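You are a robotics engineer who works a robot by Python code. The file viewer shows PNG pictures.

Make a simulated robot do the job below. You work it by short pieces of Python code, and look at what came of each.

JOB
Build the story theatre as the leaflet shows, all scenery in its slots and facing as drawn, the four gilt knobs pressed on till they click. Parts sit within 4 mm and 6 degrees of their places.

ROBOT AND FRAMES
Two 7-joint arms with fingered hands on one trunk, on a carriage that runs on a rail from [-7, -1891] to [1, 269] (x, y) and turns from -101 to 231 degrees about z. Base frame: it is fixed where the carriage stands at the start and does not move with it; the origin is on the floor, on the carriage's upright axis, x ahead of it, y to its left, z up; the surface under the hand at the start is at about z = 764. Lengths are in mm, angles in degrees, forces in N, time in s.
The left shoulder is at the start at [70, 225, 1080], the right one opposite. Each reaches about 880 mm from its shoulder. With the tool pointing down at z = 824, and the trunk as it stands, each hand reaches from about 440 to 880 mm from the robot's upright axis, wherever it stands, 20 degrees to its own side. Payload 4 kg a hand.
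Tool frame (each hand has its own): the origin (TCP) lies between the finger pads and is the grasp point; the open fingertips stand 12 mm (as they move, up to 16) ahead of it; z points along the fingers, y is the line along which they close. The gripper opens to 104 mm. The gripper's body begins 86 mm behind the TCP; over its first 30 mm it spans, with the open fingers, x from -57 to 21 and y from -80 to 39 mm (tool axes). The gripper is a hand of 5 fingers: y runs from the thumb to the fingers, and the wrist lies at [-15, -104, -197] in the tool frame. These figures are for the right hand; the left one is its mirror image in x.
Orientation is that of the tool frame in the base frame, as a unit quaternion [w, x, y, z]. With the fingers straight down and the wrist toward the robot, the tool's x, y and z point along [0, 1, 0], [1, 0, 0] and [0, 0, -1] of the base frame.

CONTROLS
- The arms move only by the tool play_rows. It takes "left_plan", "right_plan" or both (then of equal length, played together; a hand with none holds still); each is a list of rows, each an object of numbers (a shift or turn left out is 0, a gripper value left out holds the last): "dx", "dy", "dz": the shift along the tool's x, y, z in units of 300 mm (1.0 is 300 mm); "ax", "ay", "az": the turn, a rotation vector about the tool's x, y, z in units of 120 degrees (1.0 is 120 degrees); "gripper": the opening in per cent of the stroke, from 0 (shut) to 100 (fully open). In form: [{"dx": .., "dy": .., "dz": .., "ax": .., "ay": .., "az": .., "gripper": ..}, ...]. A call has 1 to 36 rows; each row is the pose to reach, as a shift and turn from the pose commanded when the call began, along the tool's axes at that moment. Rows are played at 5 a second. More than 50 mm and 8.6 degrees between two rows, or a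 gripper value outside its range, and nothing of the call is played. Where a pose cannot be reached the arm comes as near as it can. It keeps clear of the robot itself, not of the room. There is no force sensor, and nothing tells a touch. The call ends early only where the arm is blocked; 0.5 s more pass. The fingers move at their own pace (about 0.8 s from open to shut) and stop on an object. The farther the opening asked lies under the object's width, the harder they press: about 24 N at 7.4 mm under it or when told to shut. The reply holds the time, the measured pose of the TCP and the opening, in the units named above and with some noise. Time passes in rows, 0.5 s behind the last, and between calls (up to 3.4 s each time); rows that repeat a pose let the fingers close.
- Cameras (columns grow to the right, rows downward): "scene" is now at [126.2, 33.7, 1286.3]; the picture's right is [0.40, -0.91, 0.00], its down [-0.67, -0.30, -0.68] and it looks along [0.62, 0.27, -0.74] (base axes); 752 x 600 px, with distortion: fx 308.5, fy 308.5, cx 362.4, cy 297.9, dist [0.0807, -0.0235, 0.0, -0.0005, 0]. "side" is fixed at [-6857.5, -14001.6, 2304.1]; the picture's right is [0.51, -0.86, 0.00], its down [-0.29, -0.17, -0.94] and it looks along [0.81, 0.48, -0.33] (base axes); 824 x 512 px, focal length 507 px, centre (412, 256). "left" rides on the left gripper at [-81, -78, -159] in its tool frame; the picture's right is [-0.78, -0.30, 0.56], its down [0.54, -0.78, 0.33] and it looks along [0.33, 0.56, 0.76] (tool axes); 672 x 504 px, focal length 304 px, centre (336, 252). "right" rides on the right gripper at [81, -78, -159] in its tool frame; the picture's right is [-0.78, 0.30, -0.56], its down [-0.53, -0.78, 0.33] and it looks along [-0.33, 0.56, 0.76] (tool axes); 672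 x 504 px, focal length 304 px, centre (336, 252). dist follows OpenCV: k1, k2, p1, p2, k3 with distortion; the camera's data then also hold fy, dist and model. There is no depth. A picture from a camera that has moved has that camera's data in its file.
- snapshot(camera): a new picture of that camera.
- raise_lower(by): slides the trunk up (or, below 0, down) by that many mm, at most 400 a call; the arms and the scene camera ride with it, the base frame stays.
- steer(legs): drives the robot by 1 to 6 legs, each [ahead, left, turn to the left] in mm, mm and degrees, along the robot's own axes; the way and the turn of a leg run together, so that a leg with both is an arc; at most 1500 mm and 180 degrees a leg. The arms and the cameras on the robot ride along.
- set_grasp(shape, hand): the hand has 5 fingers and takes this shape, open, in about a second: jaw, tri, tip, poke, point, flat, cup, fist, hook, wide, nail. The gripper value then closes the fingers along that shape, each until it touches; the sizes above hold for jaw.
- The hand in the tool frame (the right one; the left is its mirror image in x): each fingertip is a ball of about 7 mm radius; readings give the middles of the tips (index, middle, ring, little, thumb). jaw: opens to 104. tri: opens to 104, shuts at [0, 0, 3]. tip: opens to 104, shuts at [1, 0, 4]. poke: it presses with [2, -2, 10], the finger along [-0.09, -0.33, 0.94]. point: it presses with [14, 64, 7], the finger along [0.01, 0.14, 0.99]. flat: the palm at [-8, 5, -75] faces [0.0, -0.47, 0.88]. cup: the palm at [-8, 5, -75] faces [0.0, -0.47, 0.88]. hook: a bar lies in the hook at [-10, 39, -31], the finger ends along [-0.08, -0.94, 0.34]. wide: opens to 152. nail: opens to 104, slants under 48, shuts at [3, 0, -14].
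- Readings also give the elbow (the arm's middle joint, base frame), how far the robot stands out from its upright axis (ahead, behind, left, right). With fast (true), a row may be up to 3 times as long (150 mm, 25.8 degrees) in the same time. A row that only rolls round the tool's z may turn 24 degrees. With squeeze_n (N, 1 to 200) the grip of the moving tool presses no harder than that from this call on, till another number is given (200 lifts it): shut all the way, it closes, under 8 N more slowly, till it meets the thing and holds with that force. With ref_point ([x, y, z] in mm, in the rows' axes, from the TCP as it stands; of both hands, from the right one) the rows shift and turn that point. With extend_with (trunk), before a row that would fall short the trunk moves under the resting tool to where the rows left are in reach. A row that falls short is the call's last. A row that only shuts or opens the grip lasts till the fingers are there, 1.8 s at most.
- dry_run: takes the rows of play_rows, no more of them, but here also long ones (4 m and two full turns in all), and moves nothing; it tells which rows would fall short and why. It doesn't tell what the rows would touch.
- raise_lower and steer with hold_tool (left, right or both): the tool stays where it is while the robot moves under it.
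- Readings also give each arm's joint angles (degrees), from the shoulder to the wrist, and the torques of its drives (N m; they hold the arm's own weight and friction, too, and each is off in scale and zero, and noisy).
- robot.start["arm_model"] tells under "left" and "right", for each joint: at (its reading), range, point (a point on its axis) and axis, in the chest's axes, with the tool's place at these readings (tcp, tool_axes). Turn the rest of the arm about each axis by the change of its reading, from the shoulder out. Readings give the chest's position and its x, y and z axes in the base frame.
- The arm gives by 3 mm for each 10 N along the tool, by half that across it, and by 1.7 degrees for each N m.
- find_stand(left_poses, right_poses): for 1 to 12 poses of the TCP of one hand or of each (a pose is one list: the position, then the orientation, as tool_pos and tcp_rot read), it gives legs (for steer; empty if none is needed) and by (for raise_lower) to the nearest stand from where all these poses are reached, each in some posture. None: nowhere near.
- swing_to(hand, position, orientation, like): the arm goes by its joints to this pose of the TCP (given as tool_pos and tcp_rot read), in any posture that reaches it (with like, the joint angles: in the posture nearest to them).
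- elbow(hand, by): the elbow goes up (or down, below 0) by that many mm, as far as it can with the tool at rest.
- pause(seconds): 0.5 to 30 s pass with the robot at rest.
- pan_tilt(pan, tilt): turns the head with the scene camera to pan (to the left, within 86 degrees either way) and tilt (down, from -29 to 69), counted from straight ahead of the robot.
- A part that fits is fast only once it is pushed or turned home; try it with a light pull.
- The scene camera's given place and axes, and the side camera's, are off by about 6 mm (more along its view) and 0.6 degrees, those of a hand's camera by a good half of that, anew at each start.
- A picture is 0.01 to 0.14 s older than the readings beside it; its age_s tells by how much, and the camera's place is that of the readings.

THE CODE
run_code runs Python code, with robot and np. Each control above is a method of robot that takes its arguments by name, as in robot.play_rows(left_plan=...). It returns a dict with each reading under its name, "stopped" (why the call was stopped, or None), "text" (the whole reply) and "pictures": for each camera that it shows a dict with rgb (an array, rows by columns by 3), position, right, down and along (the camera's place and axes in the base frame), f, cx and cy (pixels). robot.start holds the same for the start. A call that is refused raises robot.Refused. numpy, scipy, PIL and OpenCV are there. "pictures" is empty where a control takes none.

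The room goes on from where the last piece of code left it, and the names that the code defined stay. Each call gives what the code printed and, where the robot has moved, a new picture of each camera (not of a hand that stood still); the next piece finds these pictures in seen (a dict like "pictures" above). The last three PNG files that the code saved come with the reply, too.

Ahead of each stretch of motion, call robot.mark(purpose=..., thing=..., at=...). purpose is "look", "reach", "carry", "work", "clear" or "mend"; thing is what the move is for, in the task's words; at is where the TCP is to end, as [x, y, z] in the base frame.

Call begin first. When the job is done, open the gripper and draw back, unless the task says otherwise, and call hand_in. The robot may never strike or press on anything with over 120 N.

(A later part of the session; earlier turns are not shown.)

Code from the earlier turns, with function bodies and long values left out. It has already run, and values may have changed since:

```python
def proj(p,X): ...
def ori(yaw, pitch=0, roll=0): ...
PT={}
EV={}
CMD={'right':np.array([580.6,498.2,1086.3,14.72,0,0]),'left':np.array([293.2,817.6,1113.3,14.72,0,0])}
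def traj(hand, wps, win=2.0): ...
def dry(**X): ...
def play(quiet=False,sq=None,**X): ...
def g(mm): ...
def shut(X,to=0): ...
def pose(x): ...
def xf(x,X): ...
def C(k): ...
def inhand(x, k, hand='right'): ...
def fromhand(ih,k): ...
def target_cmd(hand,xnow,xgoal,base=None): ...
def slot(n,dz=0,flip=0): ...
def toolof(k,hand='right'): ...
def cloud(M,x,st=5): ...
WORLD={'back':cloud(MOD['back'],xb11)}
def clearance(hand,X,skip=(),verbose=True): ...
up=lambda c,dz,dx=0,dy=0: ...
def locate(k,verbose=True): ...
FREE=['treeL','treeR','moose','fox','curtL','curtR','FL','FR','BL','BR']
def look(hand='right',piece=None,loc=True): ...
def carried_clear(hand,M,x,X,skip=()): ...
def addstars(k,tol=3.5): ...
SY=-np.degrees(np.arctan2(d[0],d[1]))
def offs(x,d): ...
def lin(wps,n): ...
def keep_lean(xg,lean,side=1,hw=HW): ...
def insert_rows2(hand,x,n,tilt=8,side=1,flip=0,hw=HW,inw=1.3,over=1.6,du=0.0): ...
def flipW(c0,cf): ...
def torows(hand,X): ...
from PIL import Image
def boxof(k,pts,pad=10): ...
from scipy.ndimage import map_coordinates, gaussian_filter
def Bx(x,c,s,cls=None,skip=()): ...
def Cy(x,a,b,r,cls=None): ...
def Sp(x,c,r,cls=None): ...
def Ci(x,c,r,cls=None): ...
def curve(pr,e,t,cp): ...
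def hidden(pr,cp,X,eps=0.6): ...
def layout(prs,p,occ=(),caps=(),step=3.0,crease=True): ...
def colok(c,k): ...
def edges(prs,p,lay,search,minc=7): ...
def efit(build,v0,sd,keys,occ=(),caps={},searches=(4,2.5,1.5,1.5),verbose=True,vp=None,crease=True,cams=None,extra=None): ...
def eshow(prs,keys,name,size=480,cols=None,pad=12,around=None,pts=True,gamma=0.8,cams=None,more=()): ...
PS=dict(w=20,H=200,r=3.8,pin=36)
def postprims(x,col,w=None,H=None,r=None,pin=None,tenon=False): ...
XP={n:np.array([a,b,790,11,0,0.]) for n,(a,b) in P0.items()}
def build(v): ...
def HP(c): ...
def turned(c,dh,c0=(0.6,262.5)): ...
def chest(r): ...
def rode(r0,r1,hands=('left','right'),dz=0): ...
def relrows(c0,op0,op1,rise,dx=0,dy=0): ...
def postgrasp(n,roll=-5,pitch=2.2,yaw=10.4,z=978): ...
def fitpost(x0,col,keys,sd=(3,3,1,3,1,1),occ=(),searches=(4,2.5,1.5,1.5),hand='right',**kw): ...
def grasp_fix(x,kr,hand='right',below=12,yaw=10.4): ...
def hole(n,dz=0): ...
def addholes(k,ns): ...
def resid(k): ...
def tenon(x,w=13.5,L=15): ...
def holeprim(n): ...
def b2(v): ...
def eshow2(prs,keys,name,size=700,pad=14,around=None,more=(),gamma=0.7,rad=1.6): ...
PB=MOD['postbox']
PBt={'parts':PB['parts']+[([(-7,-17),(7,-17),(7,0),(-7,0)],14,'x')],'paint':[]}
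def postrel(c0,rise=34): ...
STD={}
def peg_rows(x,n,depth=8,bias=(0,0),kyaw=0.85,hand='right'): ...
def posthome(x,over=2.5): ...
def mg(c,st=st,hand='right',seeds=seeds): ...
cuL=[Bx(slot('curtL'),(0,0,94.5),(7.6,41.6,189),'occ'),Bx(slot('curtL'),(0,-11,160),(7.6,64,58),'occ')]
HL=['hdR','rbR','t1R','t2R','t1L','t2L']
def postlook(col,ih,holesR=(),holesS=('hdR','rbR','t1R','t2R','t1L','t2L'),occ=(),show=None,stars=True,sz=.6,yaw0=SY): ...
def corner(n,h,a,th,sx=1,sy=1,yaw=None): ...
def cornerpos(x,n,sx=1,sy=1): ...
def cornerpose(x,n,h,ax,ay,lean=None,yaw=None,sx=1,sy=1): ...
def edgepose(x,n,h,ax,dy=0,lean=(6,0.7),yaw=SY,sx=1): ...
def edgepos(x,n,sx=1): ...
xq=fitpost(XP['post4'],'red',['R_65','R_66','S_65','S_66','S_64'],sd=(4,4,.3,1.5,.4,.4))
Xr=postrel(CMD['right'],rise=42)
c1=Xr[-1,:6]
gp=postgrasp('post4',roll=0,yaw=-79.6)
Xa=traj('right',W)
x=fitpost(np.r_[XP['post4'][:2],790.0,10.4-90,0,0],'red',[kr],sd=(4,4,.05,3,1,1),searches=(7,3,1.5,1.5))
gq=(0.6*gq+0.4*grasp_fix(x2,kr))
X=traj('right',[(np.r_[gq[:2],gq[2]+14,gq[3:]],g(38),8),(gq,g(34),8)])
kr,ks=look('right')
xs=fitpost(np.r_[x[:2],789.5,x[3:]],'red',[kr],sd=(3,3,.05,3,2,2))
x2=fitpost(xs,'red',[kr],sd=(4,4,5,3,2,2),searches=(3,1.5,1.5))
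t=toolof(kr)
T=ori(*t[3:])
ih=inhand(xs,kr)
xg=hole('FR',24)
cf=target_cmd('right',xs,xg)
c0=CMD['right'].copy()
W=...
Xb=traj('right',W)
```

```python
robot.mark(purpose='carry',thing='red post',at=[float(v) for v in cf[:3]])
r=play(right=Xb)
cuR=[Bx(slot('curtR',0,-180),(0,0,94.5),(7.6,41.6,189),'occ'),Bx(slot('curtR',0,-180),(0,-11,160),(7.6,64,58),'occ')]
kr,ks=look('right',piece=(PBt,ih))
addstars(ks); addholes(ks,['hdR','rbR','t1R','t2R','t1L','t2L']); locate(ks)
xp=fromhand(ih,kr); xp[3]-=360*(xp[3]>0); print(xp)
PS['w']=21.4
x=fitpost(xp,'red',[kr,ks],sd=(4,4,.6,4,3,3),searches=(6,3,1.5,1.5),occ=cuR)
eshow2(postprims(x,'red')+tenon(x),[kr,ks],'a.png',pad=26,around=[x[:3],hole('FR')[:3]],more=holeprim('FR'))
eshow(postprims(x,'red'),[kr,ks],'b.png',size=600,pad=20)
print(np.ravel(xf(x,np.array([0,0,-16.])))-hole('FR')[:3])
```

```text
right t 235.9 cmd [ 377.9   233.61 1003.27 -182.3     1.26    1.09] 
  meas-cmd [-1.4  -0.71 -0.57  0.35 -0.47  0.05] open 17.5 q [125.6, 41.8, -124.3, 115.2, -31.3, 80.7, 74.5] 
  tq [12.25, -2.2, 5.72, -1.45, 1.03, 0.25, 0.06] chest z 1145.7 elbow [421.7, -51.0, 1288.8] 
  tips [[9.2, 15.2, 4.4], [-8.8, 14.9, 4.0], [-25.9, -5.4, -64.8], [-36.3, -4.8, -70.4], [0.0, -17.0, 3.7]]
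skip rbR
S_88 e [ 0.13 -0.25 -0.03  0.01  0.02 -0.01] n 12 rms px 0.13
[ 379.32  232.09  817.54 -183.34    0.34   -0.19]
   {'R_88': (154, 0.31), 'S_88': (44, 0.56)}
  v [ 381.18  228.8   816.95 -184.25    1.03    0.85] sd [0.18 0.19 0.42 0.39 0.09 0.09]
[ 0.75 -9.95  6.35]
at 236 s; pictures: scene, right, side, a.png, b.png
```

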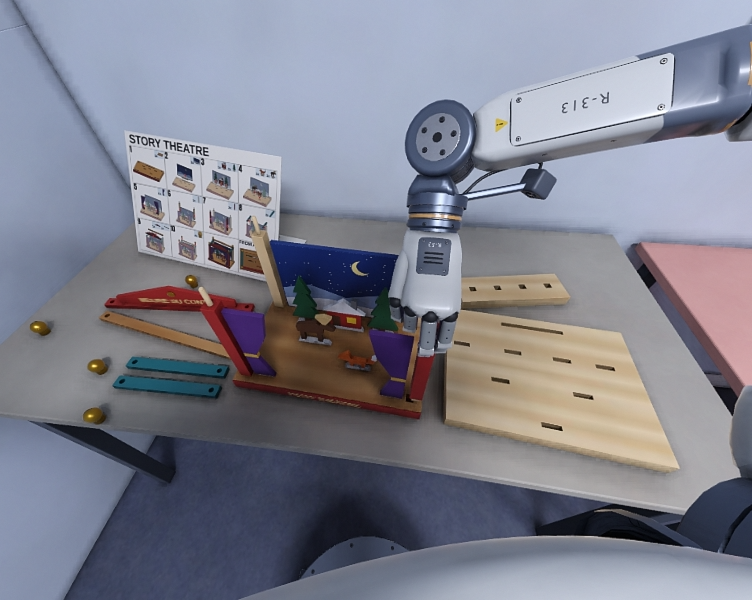

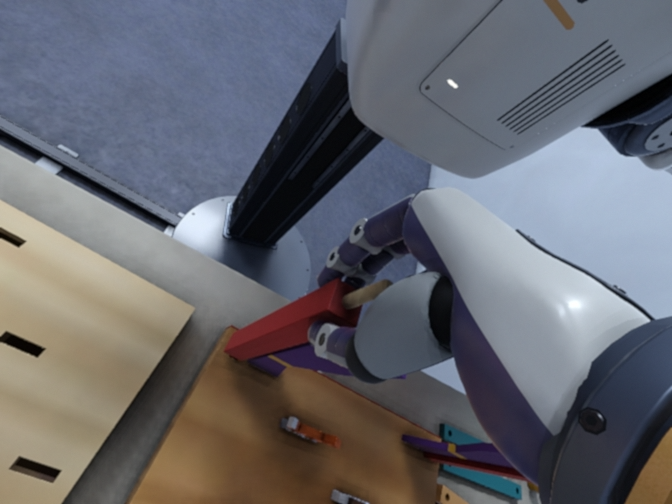

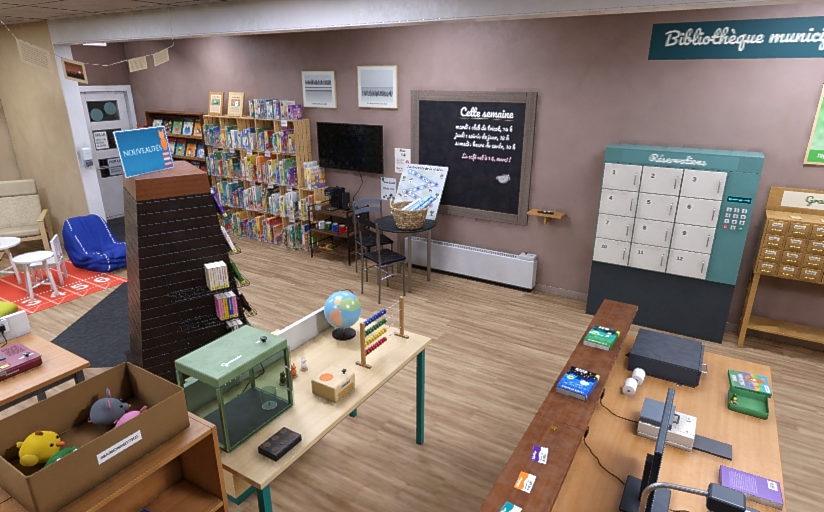

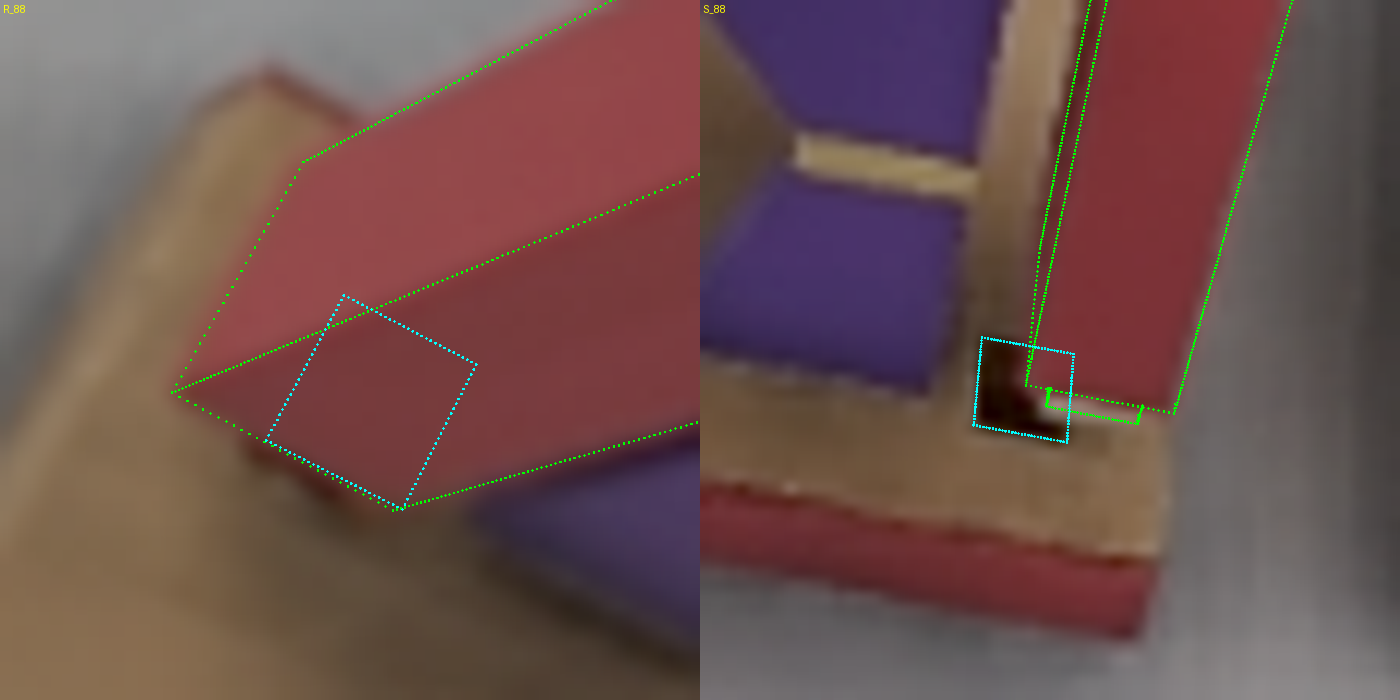

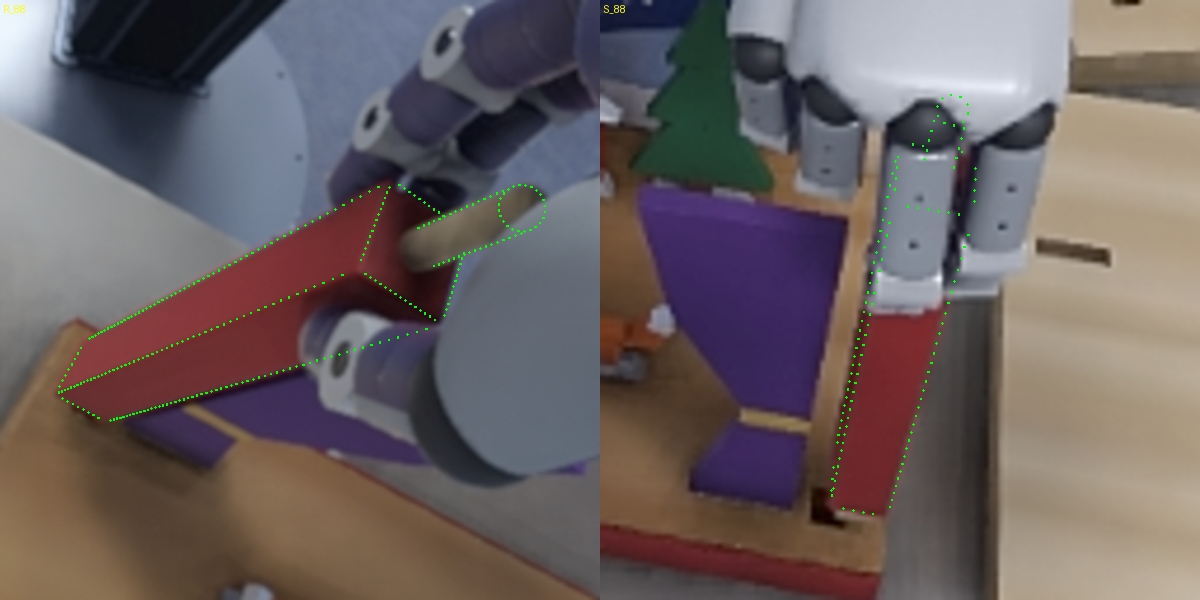

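```python
import cv2
def stagerect(k,u0=-125,u1=20,v0=-200,v1=0,sc=4,z=794.6):
    p=C(k); ctr=np.mean([PT['st_'+n] for n in('FL','FR','BL','BR')],0); ctr[2]=z
    us=np.arange(u0,u1,1/sc); vs=np.arange(v0,v1,1/sc); U,V_=np.meshgrid(us,vs,indexing='ij')
    X=xf(np.r_[ctr,SY,0,0],np.c_[U.ravel(),V_.ravel(),np.zeros(U.size)]); uv=proj(p,X).astype('float32')
    return cv2.remap(p['rgb'].astype('float32'),uv[:,0].reshape(U.shape),uv[:,1].reshape(U.shape),cv2.INTER_CUBIC),us,vs
ims=[stagerect(k)[0] for k in ('R_43','R_45',kr)]
Image.fromarray(np.clip(np.hstack([im[::-1,::-1] for im in ims]),0,255).astype('uint8')).resize((1800,435)).save('a.png')
def stage_edges(k):
    im,us,vs=stagerect(k,-125,60,-200,0)
    out=[]
    # front edge: wood -> red strip, and red -> table; right edge: top -> side
    for va,vb in ((-60,-40),(-40,-20),(-20,0)):
        pr=im[:,(vs>=va)&(vs<vb)].mean(1); gch=gaussian_filter(pr[:,1],1.5); d=np.gradient(gch); m=(us>-112)&(us<-98); i=np.argmax(d*m); w=np.clip(d[i-5:i+6]-0.5*d[i],0,None); out.append((w*us[i-5:i+6]).sum()/w.sum())
    for ua,ub in ((-70,-45),(-45,-20),(-20,5)):
        pr=im[(us>=ua)&(us<ub)].mean(0); s=gaussian_filter(pr[:,0]-pr[:,2],1.5); d=np.gradient(s); m=(vs>-188)&(vs<-170); i=np.argmax(d*m); w=np.clip(d[i-5:i+6]-0.5*d[i],0,None); out.append((w*vs[i-5:i+6]).sum()/w.sum())
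    return np.array(out)
for k in ('R_42','R_43','R_44','R_45',kr): print(k,np.round(stage_edges(k),2),np.round(C(k)['position']))
fig=[]
for k in ('R_43',kr):
    im,us,vs=stagerect(k,-125,60,-200,0); print(k,np.round(im[(us>=-45)&(us<-20)].mean(0)[(vs>-192)&(vs<-170)][::4]).astype(int).tolist())
```

```text
R_42 [-109.84 -109.79 -109.83 -180.01 -179.99 -179.9 ] [ 450.  219. 1148.]
R_43 [-109.86 -109.77 -109.84 -179.95 -179.94 -179.83] [ 463.  222. 1142.]
R_44 [-109.93 -109.92 -109.96 -180.65 -180.5  -180.3 ] [ 461.  200. 1126.]
R_45 [-109.85 -109.88 -109.88 -180.52 -180.42 -180.28] [ 460.  199. 1117.]
R_88 [-107.78 -108.08 -108.05 -185.46 -185.23 -185.24] [ 456.  153. 1158.]
R_43 [[76, 74, 73], [77, 75, 74], [80, 77, 76], [81, 79, 78], [82, 80, 79], [82, 80, 79], [80, 78, 77], [79, 78, 77], [77, 76, 75], [73, 72, 71], [72, 69, 67], [79, 71, 63], [112, 94, 75], [139, 114, 85], [145, 117, 82], [145, 116, 80], [145, 116, 81], [145, 116, 81], [145, 116, 80], [145, 116, 80], [145, 116, 81], [145, 116, 81]]
R_88 [[70, 68, 66], [68, 66, 64], [65, 63, 62], [58, 57, 56], [53, 52, 51], [54, 50, 47], [61, 53, 46], [74, 60, 48], [84, 66, 49], [93, 72, 51], [107, 83, 58], [121, 96, 66], [126, 99, 68], [126, 99, 66], [126, 99, 66], [126, 99, 66], [125, 99, 66], [125, 98, 66], [125, 98, 66], [125, 98, 66], [126, 98, 66], [125, 98, 65]]
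at 236 s; pictures: a.png
```

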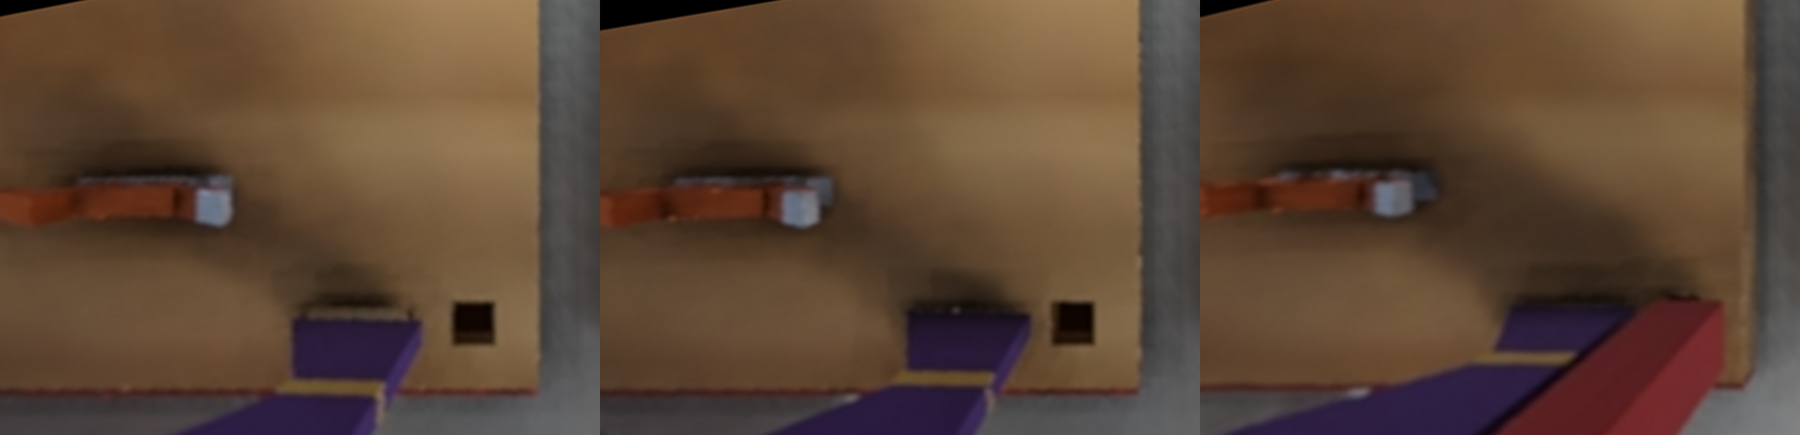

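```python
def edgeloc(k):
    for it in range(2):
        im,us,vs=stagerect(k,-125,60,-200,0); a=[];b=[]
        for va,vb in ((-60,-40),(-40,-20),(-20,0)):
            pr=im[:,(vs>=va)&(vs<vb)].mean(1); d=np.gradient(gaussian_filter(pr[:,1],1.5)); m=(us>-112)&(us<-103); i=np.argmax(d*m); w=np.clip(d[i-5:i+6]-0.5*d[i],0,None); a.append((w*us[i-5:i+6]).sum()/w.sum())
        for ua,ub in ((-55,-30),(-30,-5),(-5,20)):
            pr=im[(us>=ua)&(us<ub)].mean(0); d=np.gradient(gaussian_filter(pr.mean(1),1.5)); m=(vs>-183.5)&(vs<-176); i=np.argmax(d*m); w=np.clip(d[i-5:i+6]-0.5*d[i],0,None); b.append((w*vs[i-5:i+6]).sum()/w.sum())
        du,dv=np.median(a)+109.85,np.median(b)+180.0
        e=np.array(EV.get(k,np.zeros(6)),float).copy(); R=pose(hole('FR'))[1]; e[:3]-=R@np.array([du,dv,0]); EV[k]=e
    print(k,'edges',np.round(a,1),np.round(b,1),'e',np.round(EV[k],2))
edgeloc(kr)
def frlook(ih,sz=.6):
    kr,ks=look('right',piece=(PBt,ih),loc=False) 
    addstars(ks); addholes(ks,['hdR','t1R','t2R','t1L','t2L']); locate(ks); EV[kr]=np.array([-1.5,1.3,0,0,0,0]); edgeloc(kr)
    return (kr,ks,frfit(ih,kr,ks,sz))
def frfit(ih,kr,ks,sz=.6):
    xp=fromhand(ih,kr); xp[3]-=360*(xp[3]>0); print('pred',xp)
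    x=fitpost(xp,'red',[kr,ks],sd=(4,4,sz,4,3,3),searches=(5,3,1.5,1.5),occ=cuR)
    eshow2(postprims(x,'red')+tenon(x),[kr,ks],'a.png',pad=22,around=[x[:3],hole('FR')[:3]],more=holeprim('FR'))
    print('tip-hole',np.round(np.ravel(xf(x,np.array([0,0,-16.])))-hole('FR')[:3],2),edgepos(x,'FR'))
    return x
x=frfit(ih,kr,ks)
```

```text
R_88 edges [-109.6 -109.9 -109.8] [-180.  -180.1 -180. ] e [-1.72  1.78  0.    0.    0.    0.  ]
pred [ 377.61  233.87  817.54 -183.34    0.34   -0.19]
   {'R_88': (155, 0.25), 'S_88': (43, 0.3)}
  v [ 380.05  229.81  817.99 -183.79    1.      0.92] sd [0.18 0.16 0.39 0.38 0.09 0.08]
tip-hole [-0.39 -8.96  7.39] {'ax': 0.11, 'dy': -9.01, 'h': 7.51, 'yaw': -0.4}
at 236 s; pictures: a.png
```

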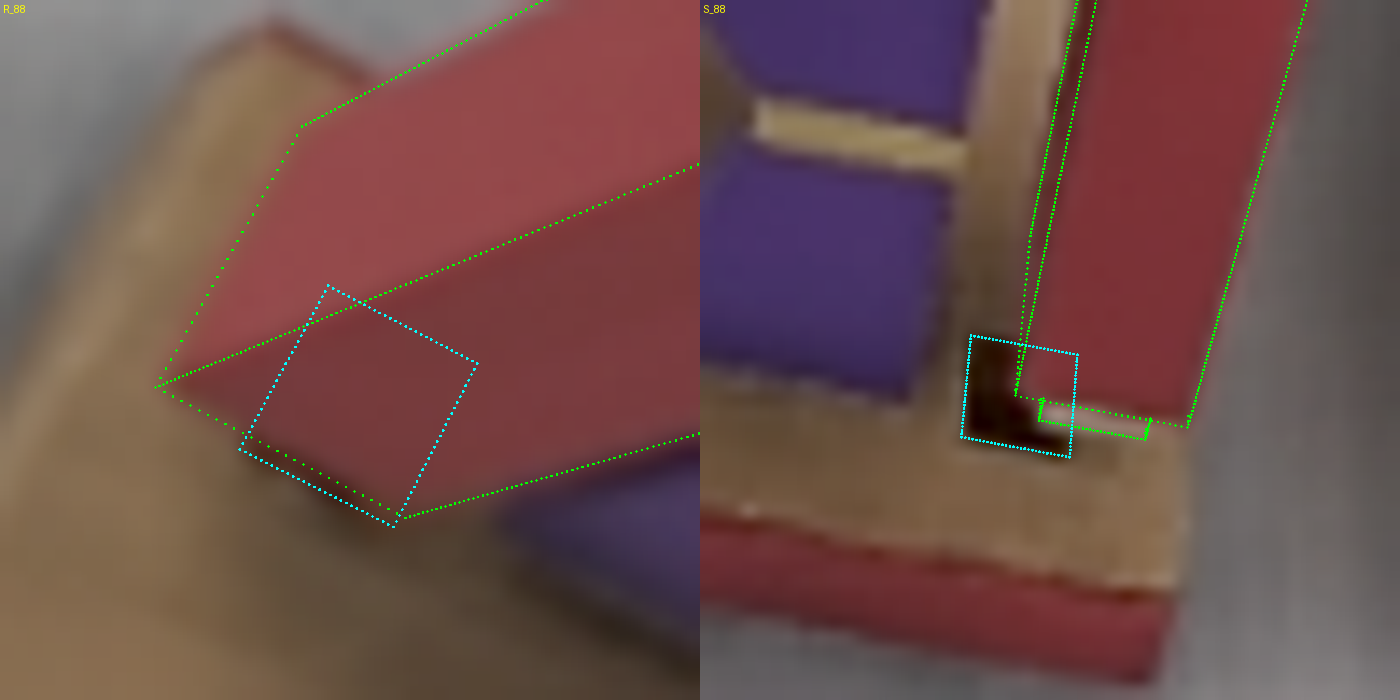

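```python
ih=inhand(x,kr)
xg=edgepose(x,'FR',1.0,1.0,0,lean=(4,0.5),yaw=SY-180); print(xg,edgepos(xg,'FR'))
c1=target_cmd('right',x,xg); c1[3]-=360*(c1[3]>0); print(c1-CMD['right'])
cm=target_cmd('right',x,edgepose(x,'FR',3.5,1.0,-0.3,lean=(4,0.5),yaw=SY-180)); cm[3]-=360*(cm[3]>0)
X=traj('right',[(cm,None,6,2.0),(c1,None,1.5)],win=1.0); print(np.round(X,1))
r=play(right=X)
kr,ks,x=frlook(ih)
```

```text
[ 381.09  238.61  812.03 -183.36   -4.      0.5 ] {'ax': 1.0, 'dy': -0.0, 'h': 1.0, 'yaw': 0.0}
[17.06  6.49 -6.43  0.46  4.99 -0.55]
[[ 380.5  234.5 1002.7 -182.2    2.     1.     0. ]
 [ 385.7  236.5 1001.5 -182.1    3.6    0.8    0. ]
 [ 391.1  238.4 1000.2 -181.9    5.1    0.7    0. ]
 [ 394.8  239.8  999.  -181.8    6.2    0.6    0. ]
 [ 395.   240.   997.5 -181.8    6.2    0.5    0. ]
 [ 395.   240.1  996.8 -181.8    6.2    0.5    0. ]]
right t 237.3 cmd [ 394.97  240.1   996.84 -181.84    6.24    0.54] 
  meas-cmd [-0.57 -1.    0.66  0.17 -0.26  0.35] open 17.5 q [121.2, 40.4, -123.8, 108.3, -28.8, 84.8, 70.1] 
  tq [13.26, -1.37, 5.26, -1.44, 1.02, 0.28, 0.04] chest z 1145.7 elbow [434.4, -40.6, 1274.8] 
  tips [[9.2, 15.2, 4.4], [-8.8, 14.9, 4.0], [-25.9, -5.4, -64.8], [-36.3, -4.8, -70.4], [0.0, -17.0, 3.7]]
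S_89 e [ 0.11 -0.22  0.02  0.01  0.02 -0.02] n 12 rms px 0.12
R_89 edges [-109.7 -109.8 -109.9] [-179.9 -180.2 -180. ] e [-1.48  0.85  0.    0.    0.    0.  ]
pred [ 381.16  237.96  812.69 -183.52   -4.06    0.73]
   {'R_89': (153, 0.23), 'S_89': (42, 0.28)}
  v [ 382.27  237.13  812.96 -183.32   -3.77    0.92] sd [0.18 0.16 0.38 0.37 0.09 0.08]
tip-hole [ 0.51 -1.55  2.4 ] {'ax': -0.33, 'dy': -1.51, 'h': 1.95, 'yaw': 0.0}
at 237 s; pictures: scene, right, side, a.png
```

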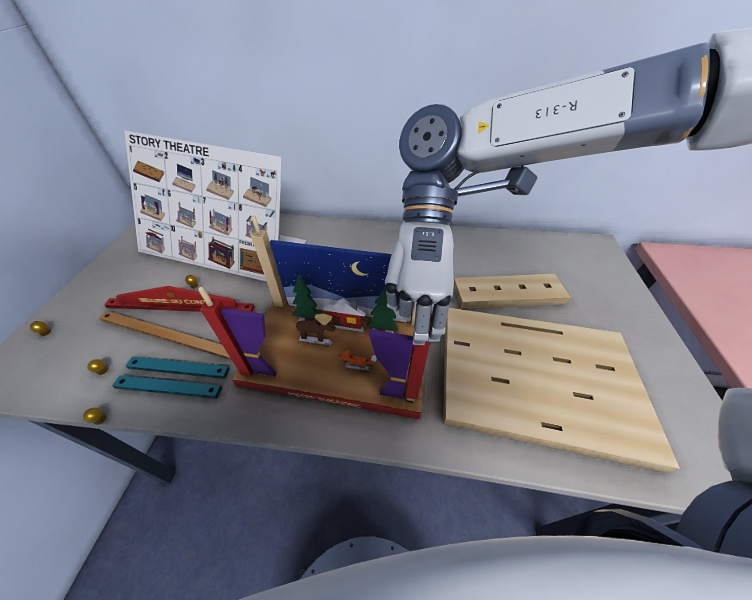

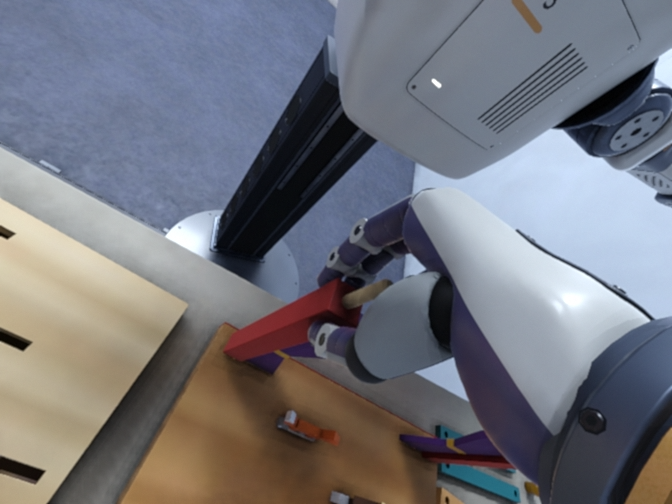

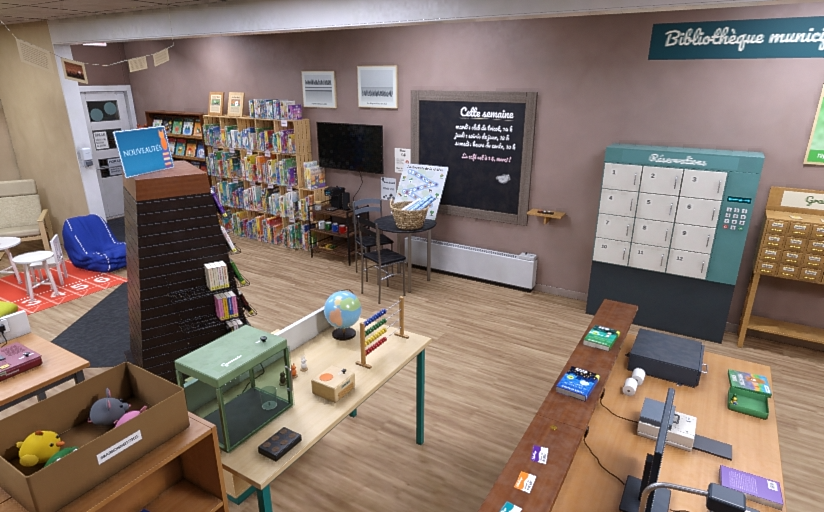

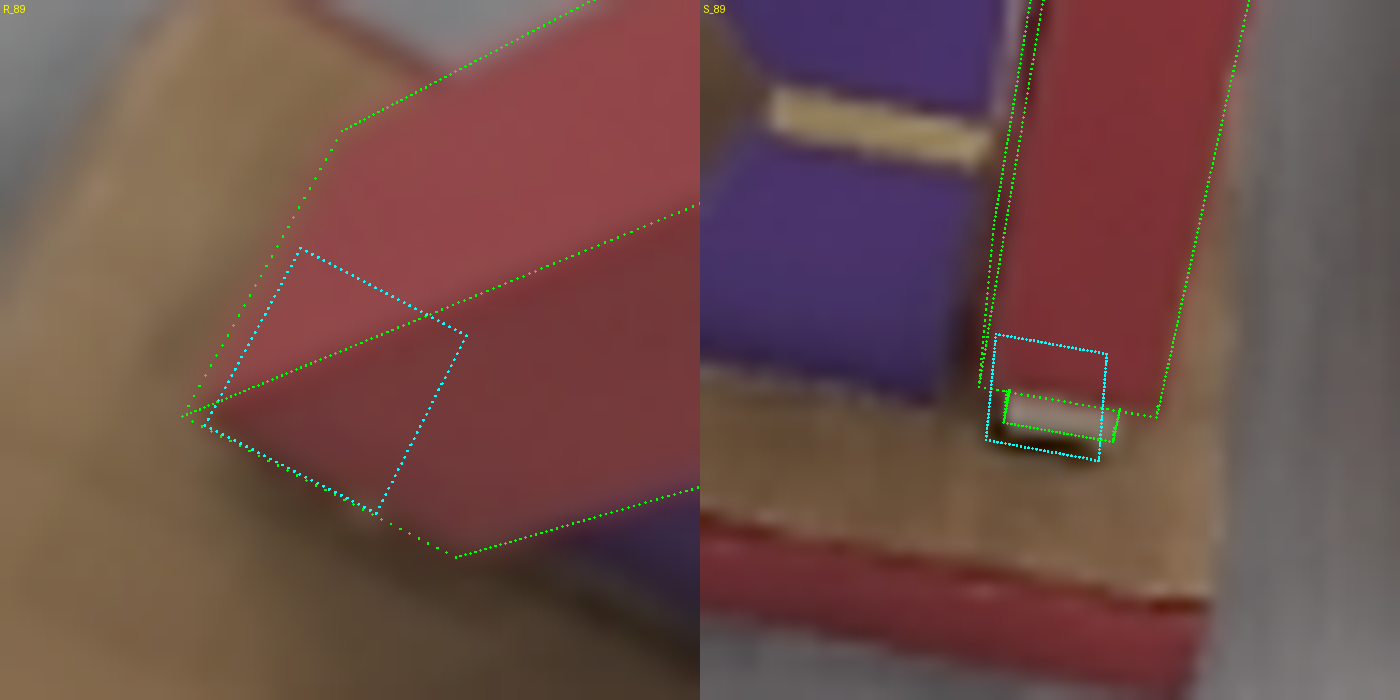

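```python
ih=inhand(x,kr)
def tc(x,xg,hand='right'):
    c=target_cmd(hand,x,xg); c[3]+=360*np.round((CMD[hand][3]-c[3])/360); return c
cs=[tc(x,edgepose(x,'FR',h,ax,dy,lean=None,yaw=x[3])) for h,ax,dy in ((1.3,0.7,0.1),(0.3,0.8,0.15),(-1.0,0.8,0.15))]
X=np.array([np.r_[c_,0] for c_ in cs]); print(np.round(X,2))
r=play(right=X)
kr,ks,x=frlook(ih)
```

```text
[[ 394.03  241.78  996.19 -181.84    6.24    0.54    0.  ]
 [ 393.94  241.83  995.19 -181.84    6.24    0.54    0.  ]
 [ 393.94  241.83  993.89 -181.84    6.24    0.54    0.  ]]
right t 238.1 cmd [ 393.94  241.83  993.89 -181.84    6.24    0.54] 
  meas-cmd [-0.14 -0.93  2.21  0.17 -0.26  0.35] open 17.0 q [120.9, 40.1, -123.8, 108.4, -28.9, 84.3, 70.2] 
  tq [13.33, -1.35, 5.63, -0.83, 1.06, 0.39, 0.0] chest z 1145.7 elbow [436.0, -38.2, 1274.4] 
  tips [[9.8, 15.5, 3.8], [-8.3, 14.9, 4.0], [-24.9, -3.8, -65.1], [-36.3, -4.8, -70.4], [0.5, -16.9, 3.4]]
S_90 e [ 0.12 -0.18 -0.02  0.01  0.02 -0.01] n 12 rms px 0.12
R_90 edges [-109.8 -109.9 -109.9] [-183.1 -180.  -180. ] e [-1.5   1.12  0.    0.    0.    0.  ]
pred [ 380.88  239.46  809.41 -183.39   -3.78    0.97]
   {'R_90': (158, 0.28), 'S_90': (24, 0.35)}
  v [ 382.05  239.69  809.89 -184.2    -3.49    0.56] sd [0.2  0.19 0.39 0.38 0.09 0.08]
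tip-hole [ 0.36  1.12 -0.68] {'ax': -0.03, 'dy': 1.04, 'h': -1.09, 'yaw': -0.8}
at 238 s; pictures: scene, side, a.png
```

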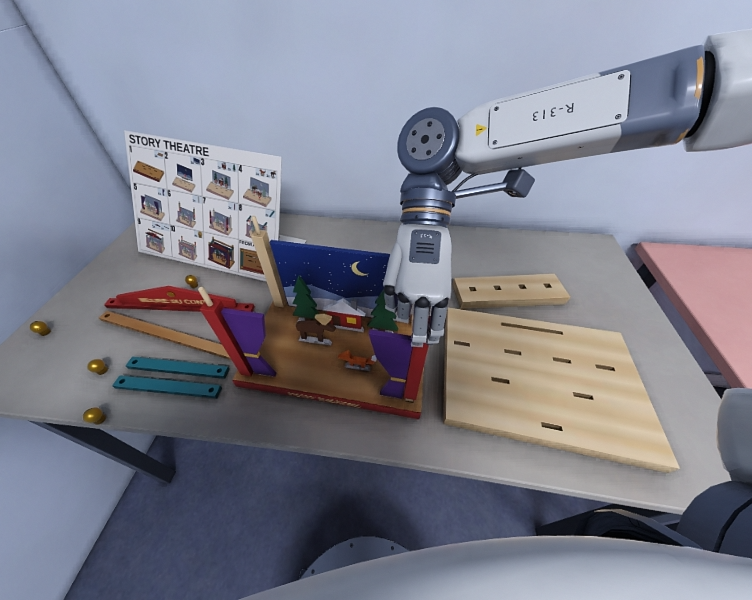

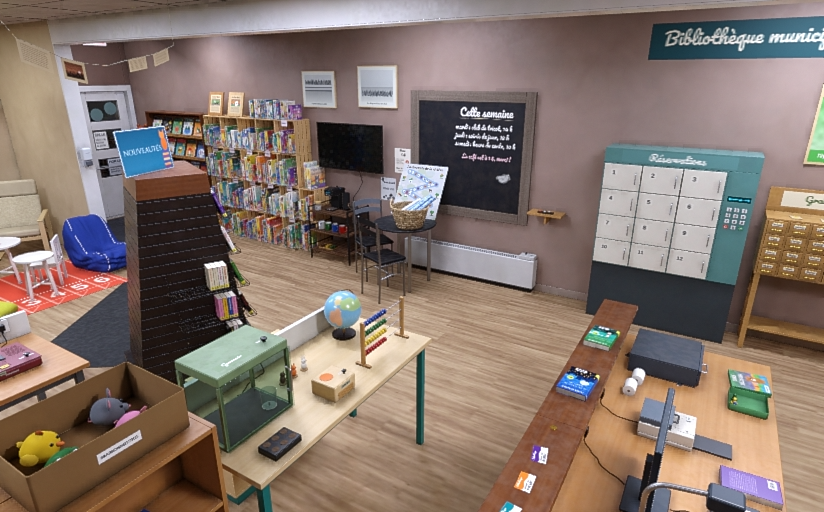

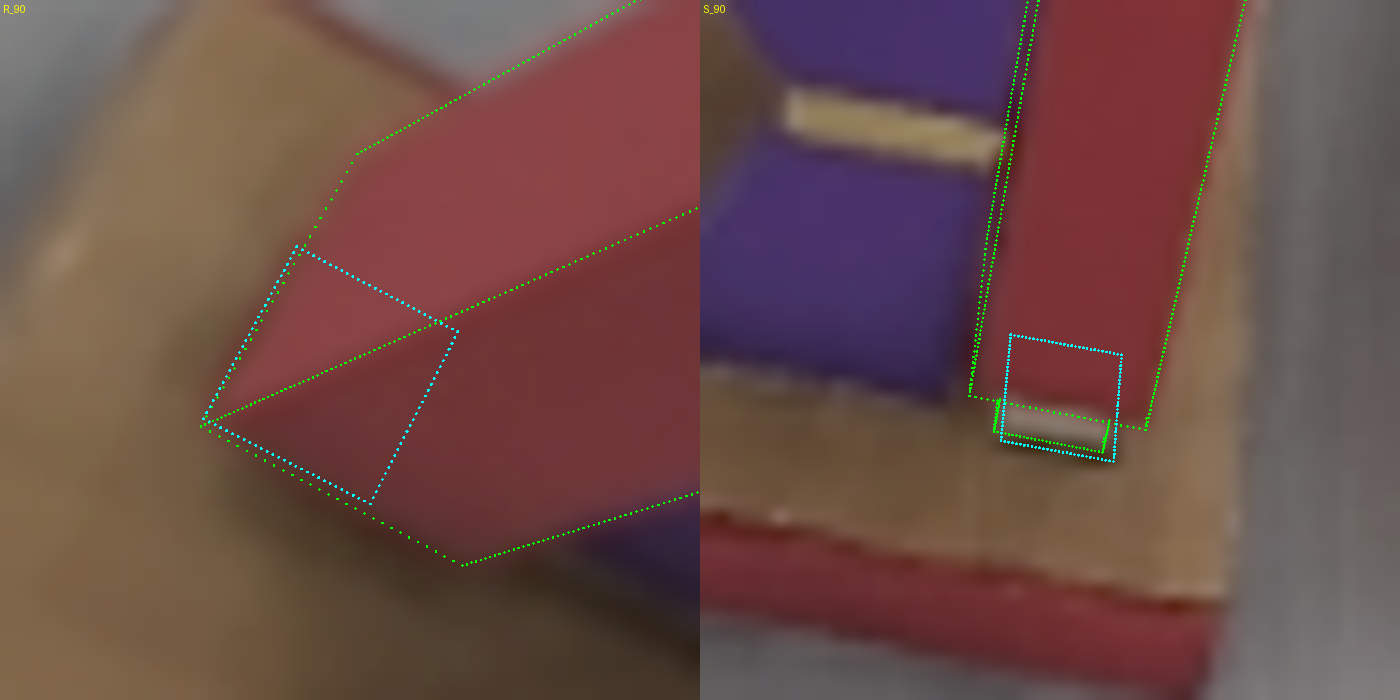

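```python
ih=inhand(x,kr)
cs=[tc(x,edgepose(x,'FR',h,ax,dy,lean=None,yaw=x[3]+0.3)) for h,ax,dy in ((-1.2,0.3,0.2),(-2.4,0.3,0.1),(-3.8,0.3,0.1))]
X=np.array([np.r_[c_,0] for c_ in cs]); print(np.round(X,2))
r=play(right=X)
kr,ks,x=frlook(ih,sz=1.5)
```

```text
[[ 393.54  241.05  993.78 -181.54    6.24    0.54    0.  ]
 [ 393.53  240.95  992.58 -181.54    6.24    0.54    0.  ]
 [ 393.53  240.95  991.18 -181.54    6.24    0.54    0.  ]]
right t 239.0 cmd [ 393.53  240.95  991.18 -181.54    6.24    0.54] 
  meas-cmd [-1.33 -2.55  3.72  0.53 -0.17  0.24] open 17.1 q [120.7, 40.3, -123.8, 108.7, -29.2, 84.4, 69.8] 
  tq [11.74, -1.55, 4.68, -0.89, 0.44, 0.24, 0.05] chest z 1145.8 elbow [434.0, -39.2, 1274.4] 
  tips [[9.8, 15.5, 3.8], [-9.7, 14.9, 3.4], [-24.9, -3.8, -65.1], [-36.3, -4.8, -70.4], [0.5, -16.9, 3.4]]
S_91 e [ 0.14 -0.19  0.    0.01  0.02 -0.02] n 12 rms px 0.12
R_91 edges [-109.8 -109.9 -109.9] [-180.5 -177.4 -177.1] e [-1.6   1.32  0.    0.    0.    0.  ]
pred [ 381.33  237.99  809.86 -183.61   -3.51    0.37]
   {'R_91': (157, 0.23), 'S_91': (34, 0.29)}
  v [ 381.42  238.94  809.51 -184.43   -3.48    0.16] sd [0.21 0.17 0.49 0.37 0.12 0.09]
tip-hole [-0.25  0.48 -1.06] {'ax': 0.54, 'dy': 0.34, 'h': -1.47, 'yaw': -1.1}
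at 239 s; pictures: scene, side, a.png
```

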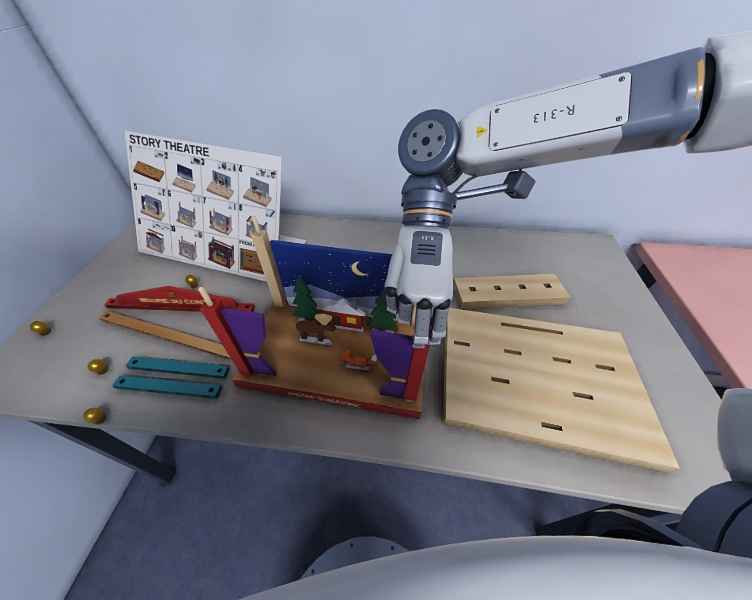

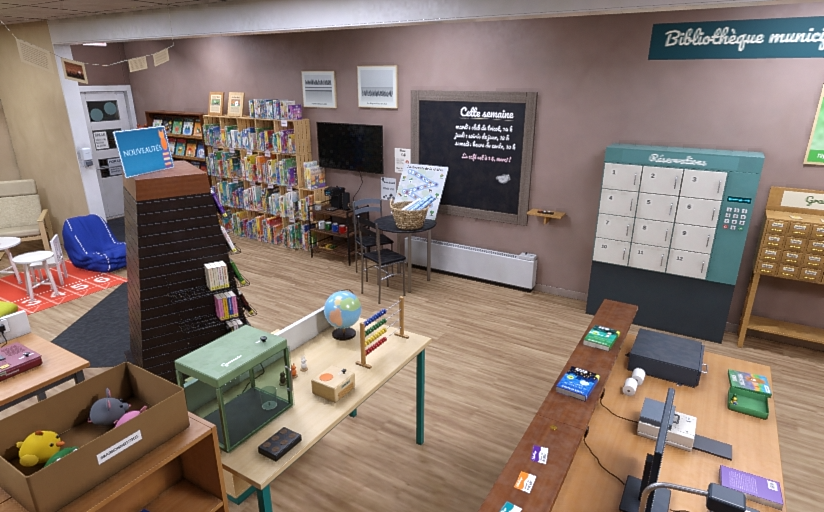

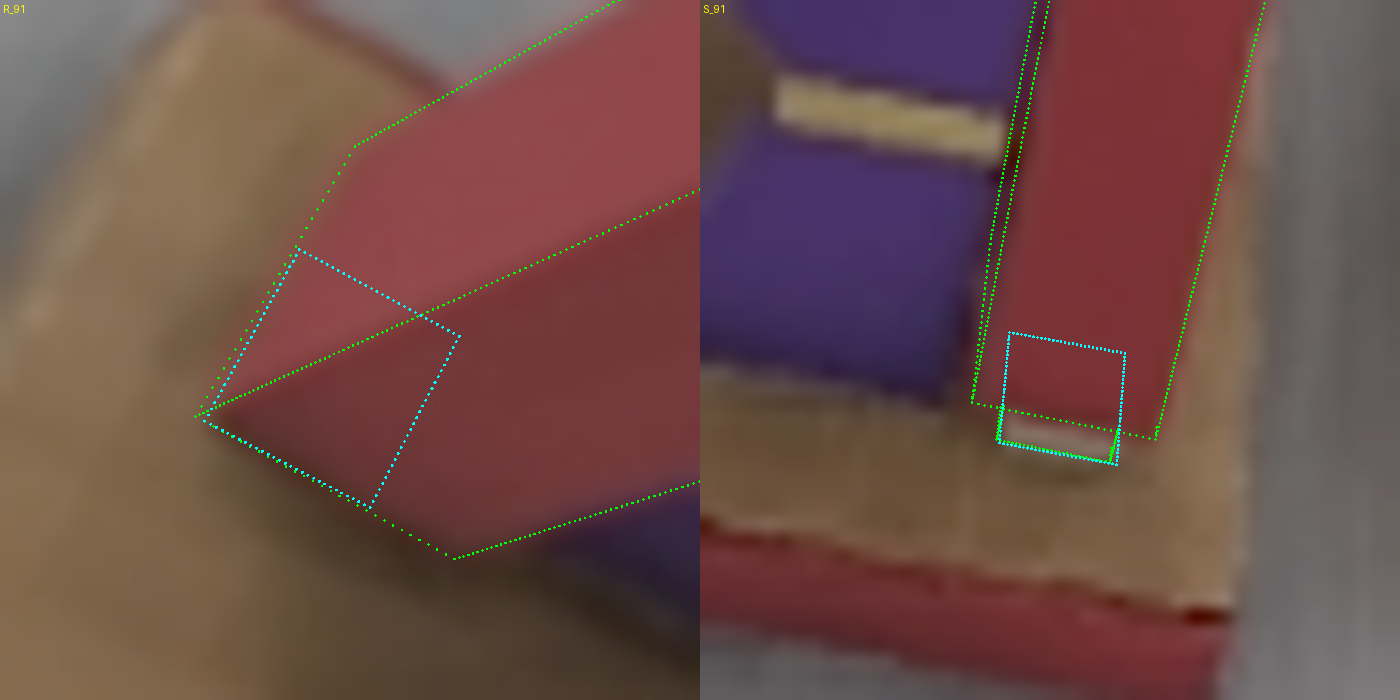

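```python
ih=inhand(x,kr)
base=up(CMD['right'],2.3)
def tc(x,xg,hand='right',base=None):
    c=target_cmd(hand,x,xg,base=base); c[3]+=360*np.round((CMD[hand][3]-c[3])/360); return c
cs=[tc(x,edgepose(x,'FR',h,ax,dy,lean=(ln,0.1),yaw=SY-180+yw),base=base) for h,ax,dy,ln,yw in ((-0.9,0.3,0.3,3.5,-0.7),(-1.0,-1.3,0.2,3.5,0.2),(-2.0,-1.5,0.2,3.3,0.2),(-3.2,-1.3,0.2,2.6,0.2),(-4.6,-0.8,0.2,1.6,0))]
X=np.array([np.r_[c_,0] for c_ in cs]); print(np.round(X,2))
r=play(right=X)
kr,ks,x=frlook(ih,sz=1.5)
```

```text
[[ 393.81  240.73  994.05 -181.17    6.26    0.49    0.  ]
 [ 395.36  240.63  993.95 -180.27    6.26    0.49    0.  ]
 [ 394.86  240.66  992.97 -180.27    6.06    0.5     0.  ]
 [ 392.22  240.81  991.82 -180.28    5.36    0.53    0.  ]
 [ 388.24  241.03  990.44 -180.48    4.36    0.58    0.  ]]
right t 240.3 cmd [ 388.24  241.03  990.44 -180.48    4.36    0.58] 
  meas-cmd [-0.74 -0.13  1.16  0.38  0.01  0.07] open 18.5 q [121.1, 40.0, -123.6, 110.5, -30.6, 83.0, 70.4] 
  tq [14.0, -0.99, 5.49, -1.6, 0.96, 0.22, 0.06] chest z 1145.7 elbow [432.1, -38.9, 1275.7] 
  tips [[10.2, 14.5, 3.8], [-9.3, 14.5, 3.9], [-24.9, -3.8, -65.1], [-36.3, -4.8, -70.4], [0.9, -16.6, 2.4]]
S_92 e [ 0.16 -0.2   0.01  0.01  0.02 -0.02] n 12 rms px 0.12
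R_92 edges [-109.8 -109.8 -109.9] [-182.9 -180.1 -179.7] e [-0.13  2.37  0.    0.    0.    0.  ]
pred [ 381.83  240.49  805.81 -183.29   -1.78    0.03]
   {'R_92': (155, 0.24), 'S_92': (34, 0.38)}
  v [ 381.51  238.71  806.73 -182.49   -1.98    0.63] sd [0.19 0.17 0.47 0.38 0.1  0.08]
tip-hole [ 0.25  0.07 -3.86] {'ax': 0.01, 'dy': 0.19, 'h': -4.09, 'yaw': 0.9}
at 240 s; pictures: scene, right, side, a.png
```

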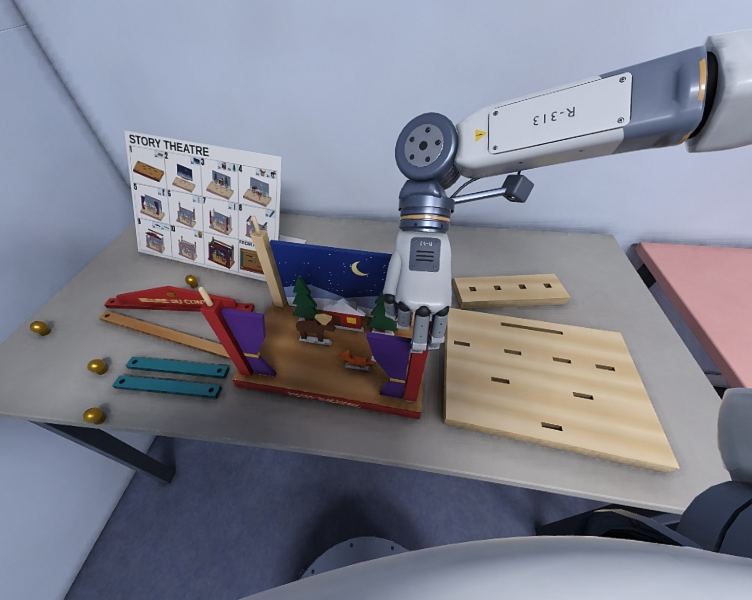

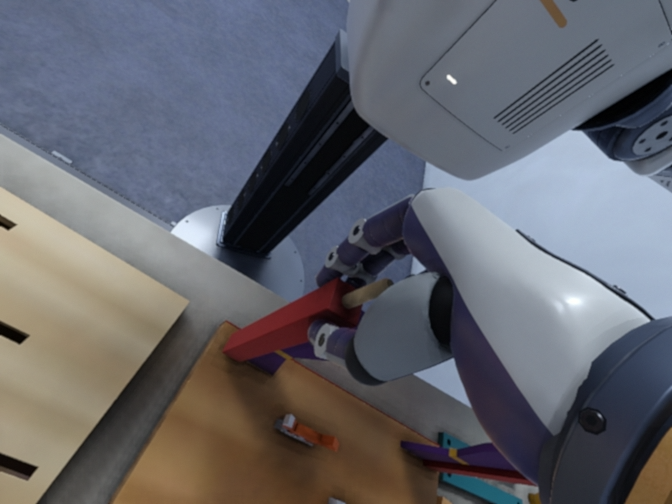

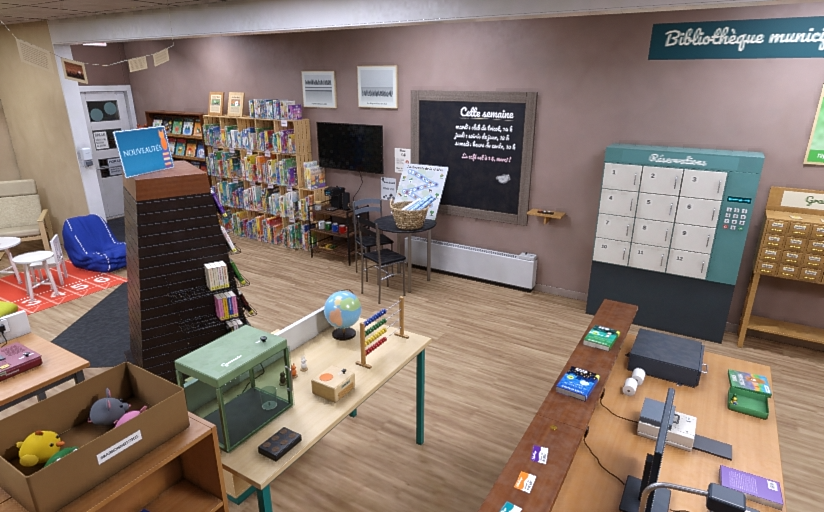

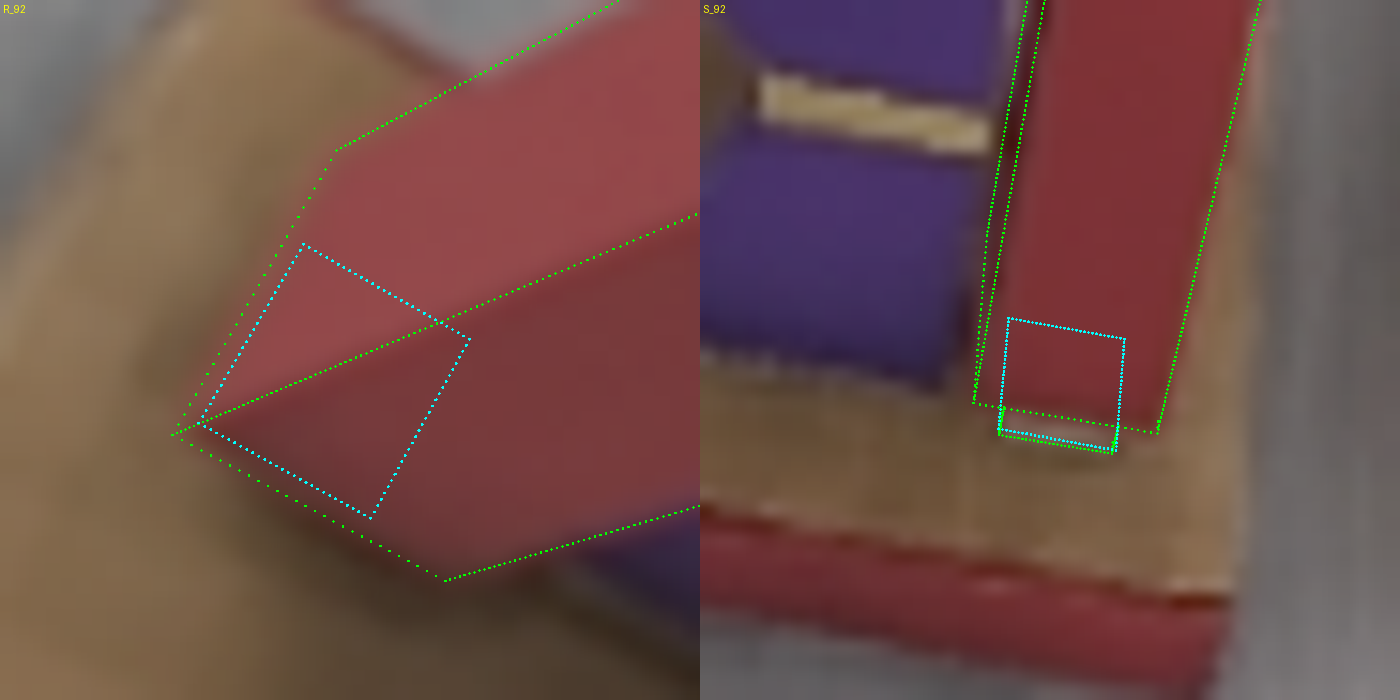

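```python
ih=inhand(x,kr)
cs=[tc(x,edgepose(x,'FR',h,0.1,0.15,lean=(ln,lx),yaw=SY-180+0.4)) for h,ln,lx in ((-5.6,0.9,0.4),(-8,0.1,0.1),(-12,0,0),(-16,0,0),(-18.6,0,0))]
X=np.array([np.r_[c_,0] for c_ in cs]); print(np.round(X,2))
r=play(right=X)
kr,ks,x=frlook(ih,sz=1.5)
```

```text
[[ 384.35  240.39  988.92 -180.95    3.27    0.39    0.  ]
 [ 381.51  239.49  986.46 -180.94    2.46    0.12    0.  ]
 [ 381.14  239.16  982.45 -180.93    2.36    0.02    0.  ]
 [ 381.14  239.16  978.45 -180.93    2.36    0.02    0.  ]
 [ 381.14  239.16  975.85 -180.93    2.36    0.02    0.  ]]
right t 241.8 cmd [ 381.14  239.16  975.85 -180.93    2.36    0.02] 
  meas-cmd [-2.14 -0.76  2.95  0.44 -0.17  0.23] open 18.9 q [121.2, 40.9, -124.3, 113.8, -33.2, 79.3, 71.9] 
  tq [11.84, -0.89, 4.35, -0.61, 0.4, 0.06, 0.01] chest z 1145.8 elbow [433.8, -42.5, 1276.5] 
  tips [[10.2, 14.5, 3.8], [-9.3, 14.5, 3.9], [-24.9, -3.8, -65.1], [-36.3, -4.8, -70.4], [0.9, -16.6, 2.4]]
S_93 e [ 0.08 -0.18  0.    0.01  0.02 -0.03] n 12 rms px 0.12
R_93 edges [-109.9 -109.8 -109.8] [-180.  -180.2 -180. ] e [-1.84  0.55  0.    0.    0.    0.  ]
pred [ 381.21  237.77  794.67 -183.07    0.16    0.12]
   {'R_93': (149, 0.26), 'S_93': (40, 0.26)}
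  v [ 380.94  238.59  794.66 -183.11    0.2    -0.  ] sd [0.23 0.19 0.52 0.37 0.13 0.1 ]
tip-hole [  0.3    0.09 -15.94] {'ax': -0.04, 'dy': 0.14, 'h': -15.92, 'yaw': 0.3}
at 242 s; pictures: scene, right, side, a.png
```

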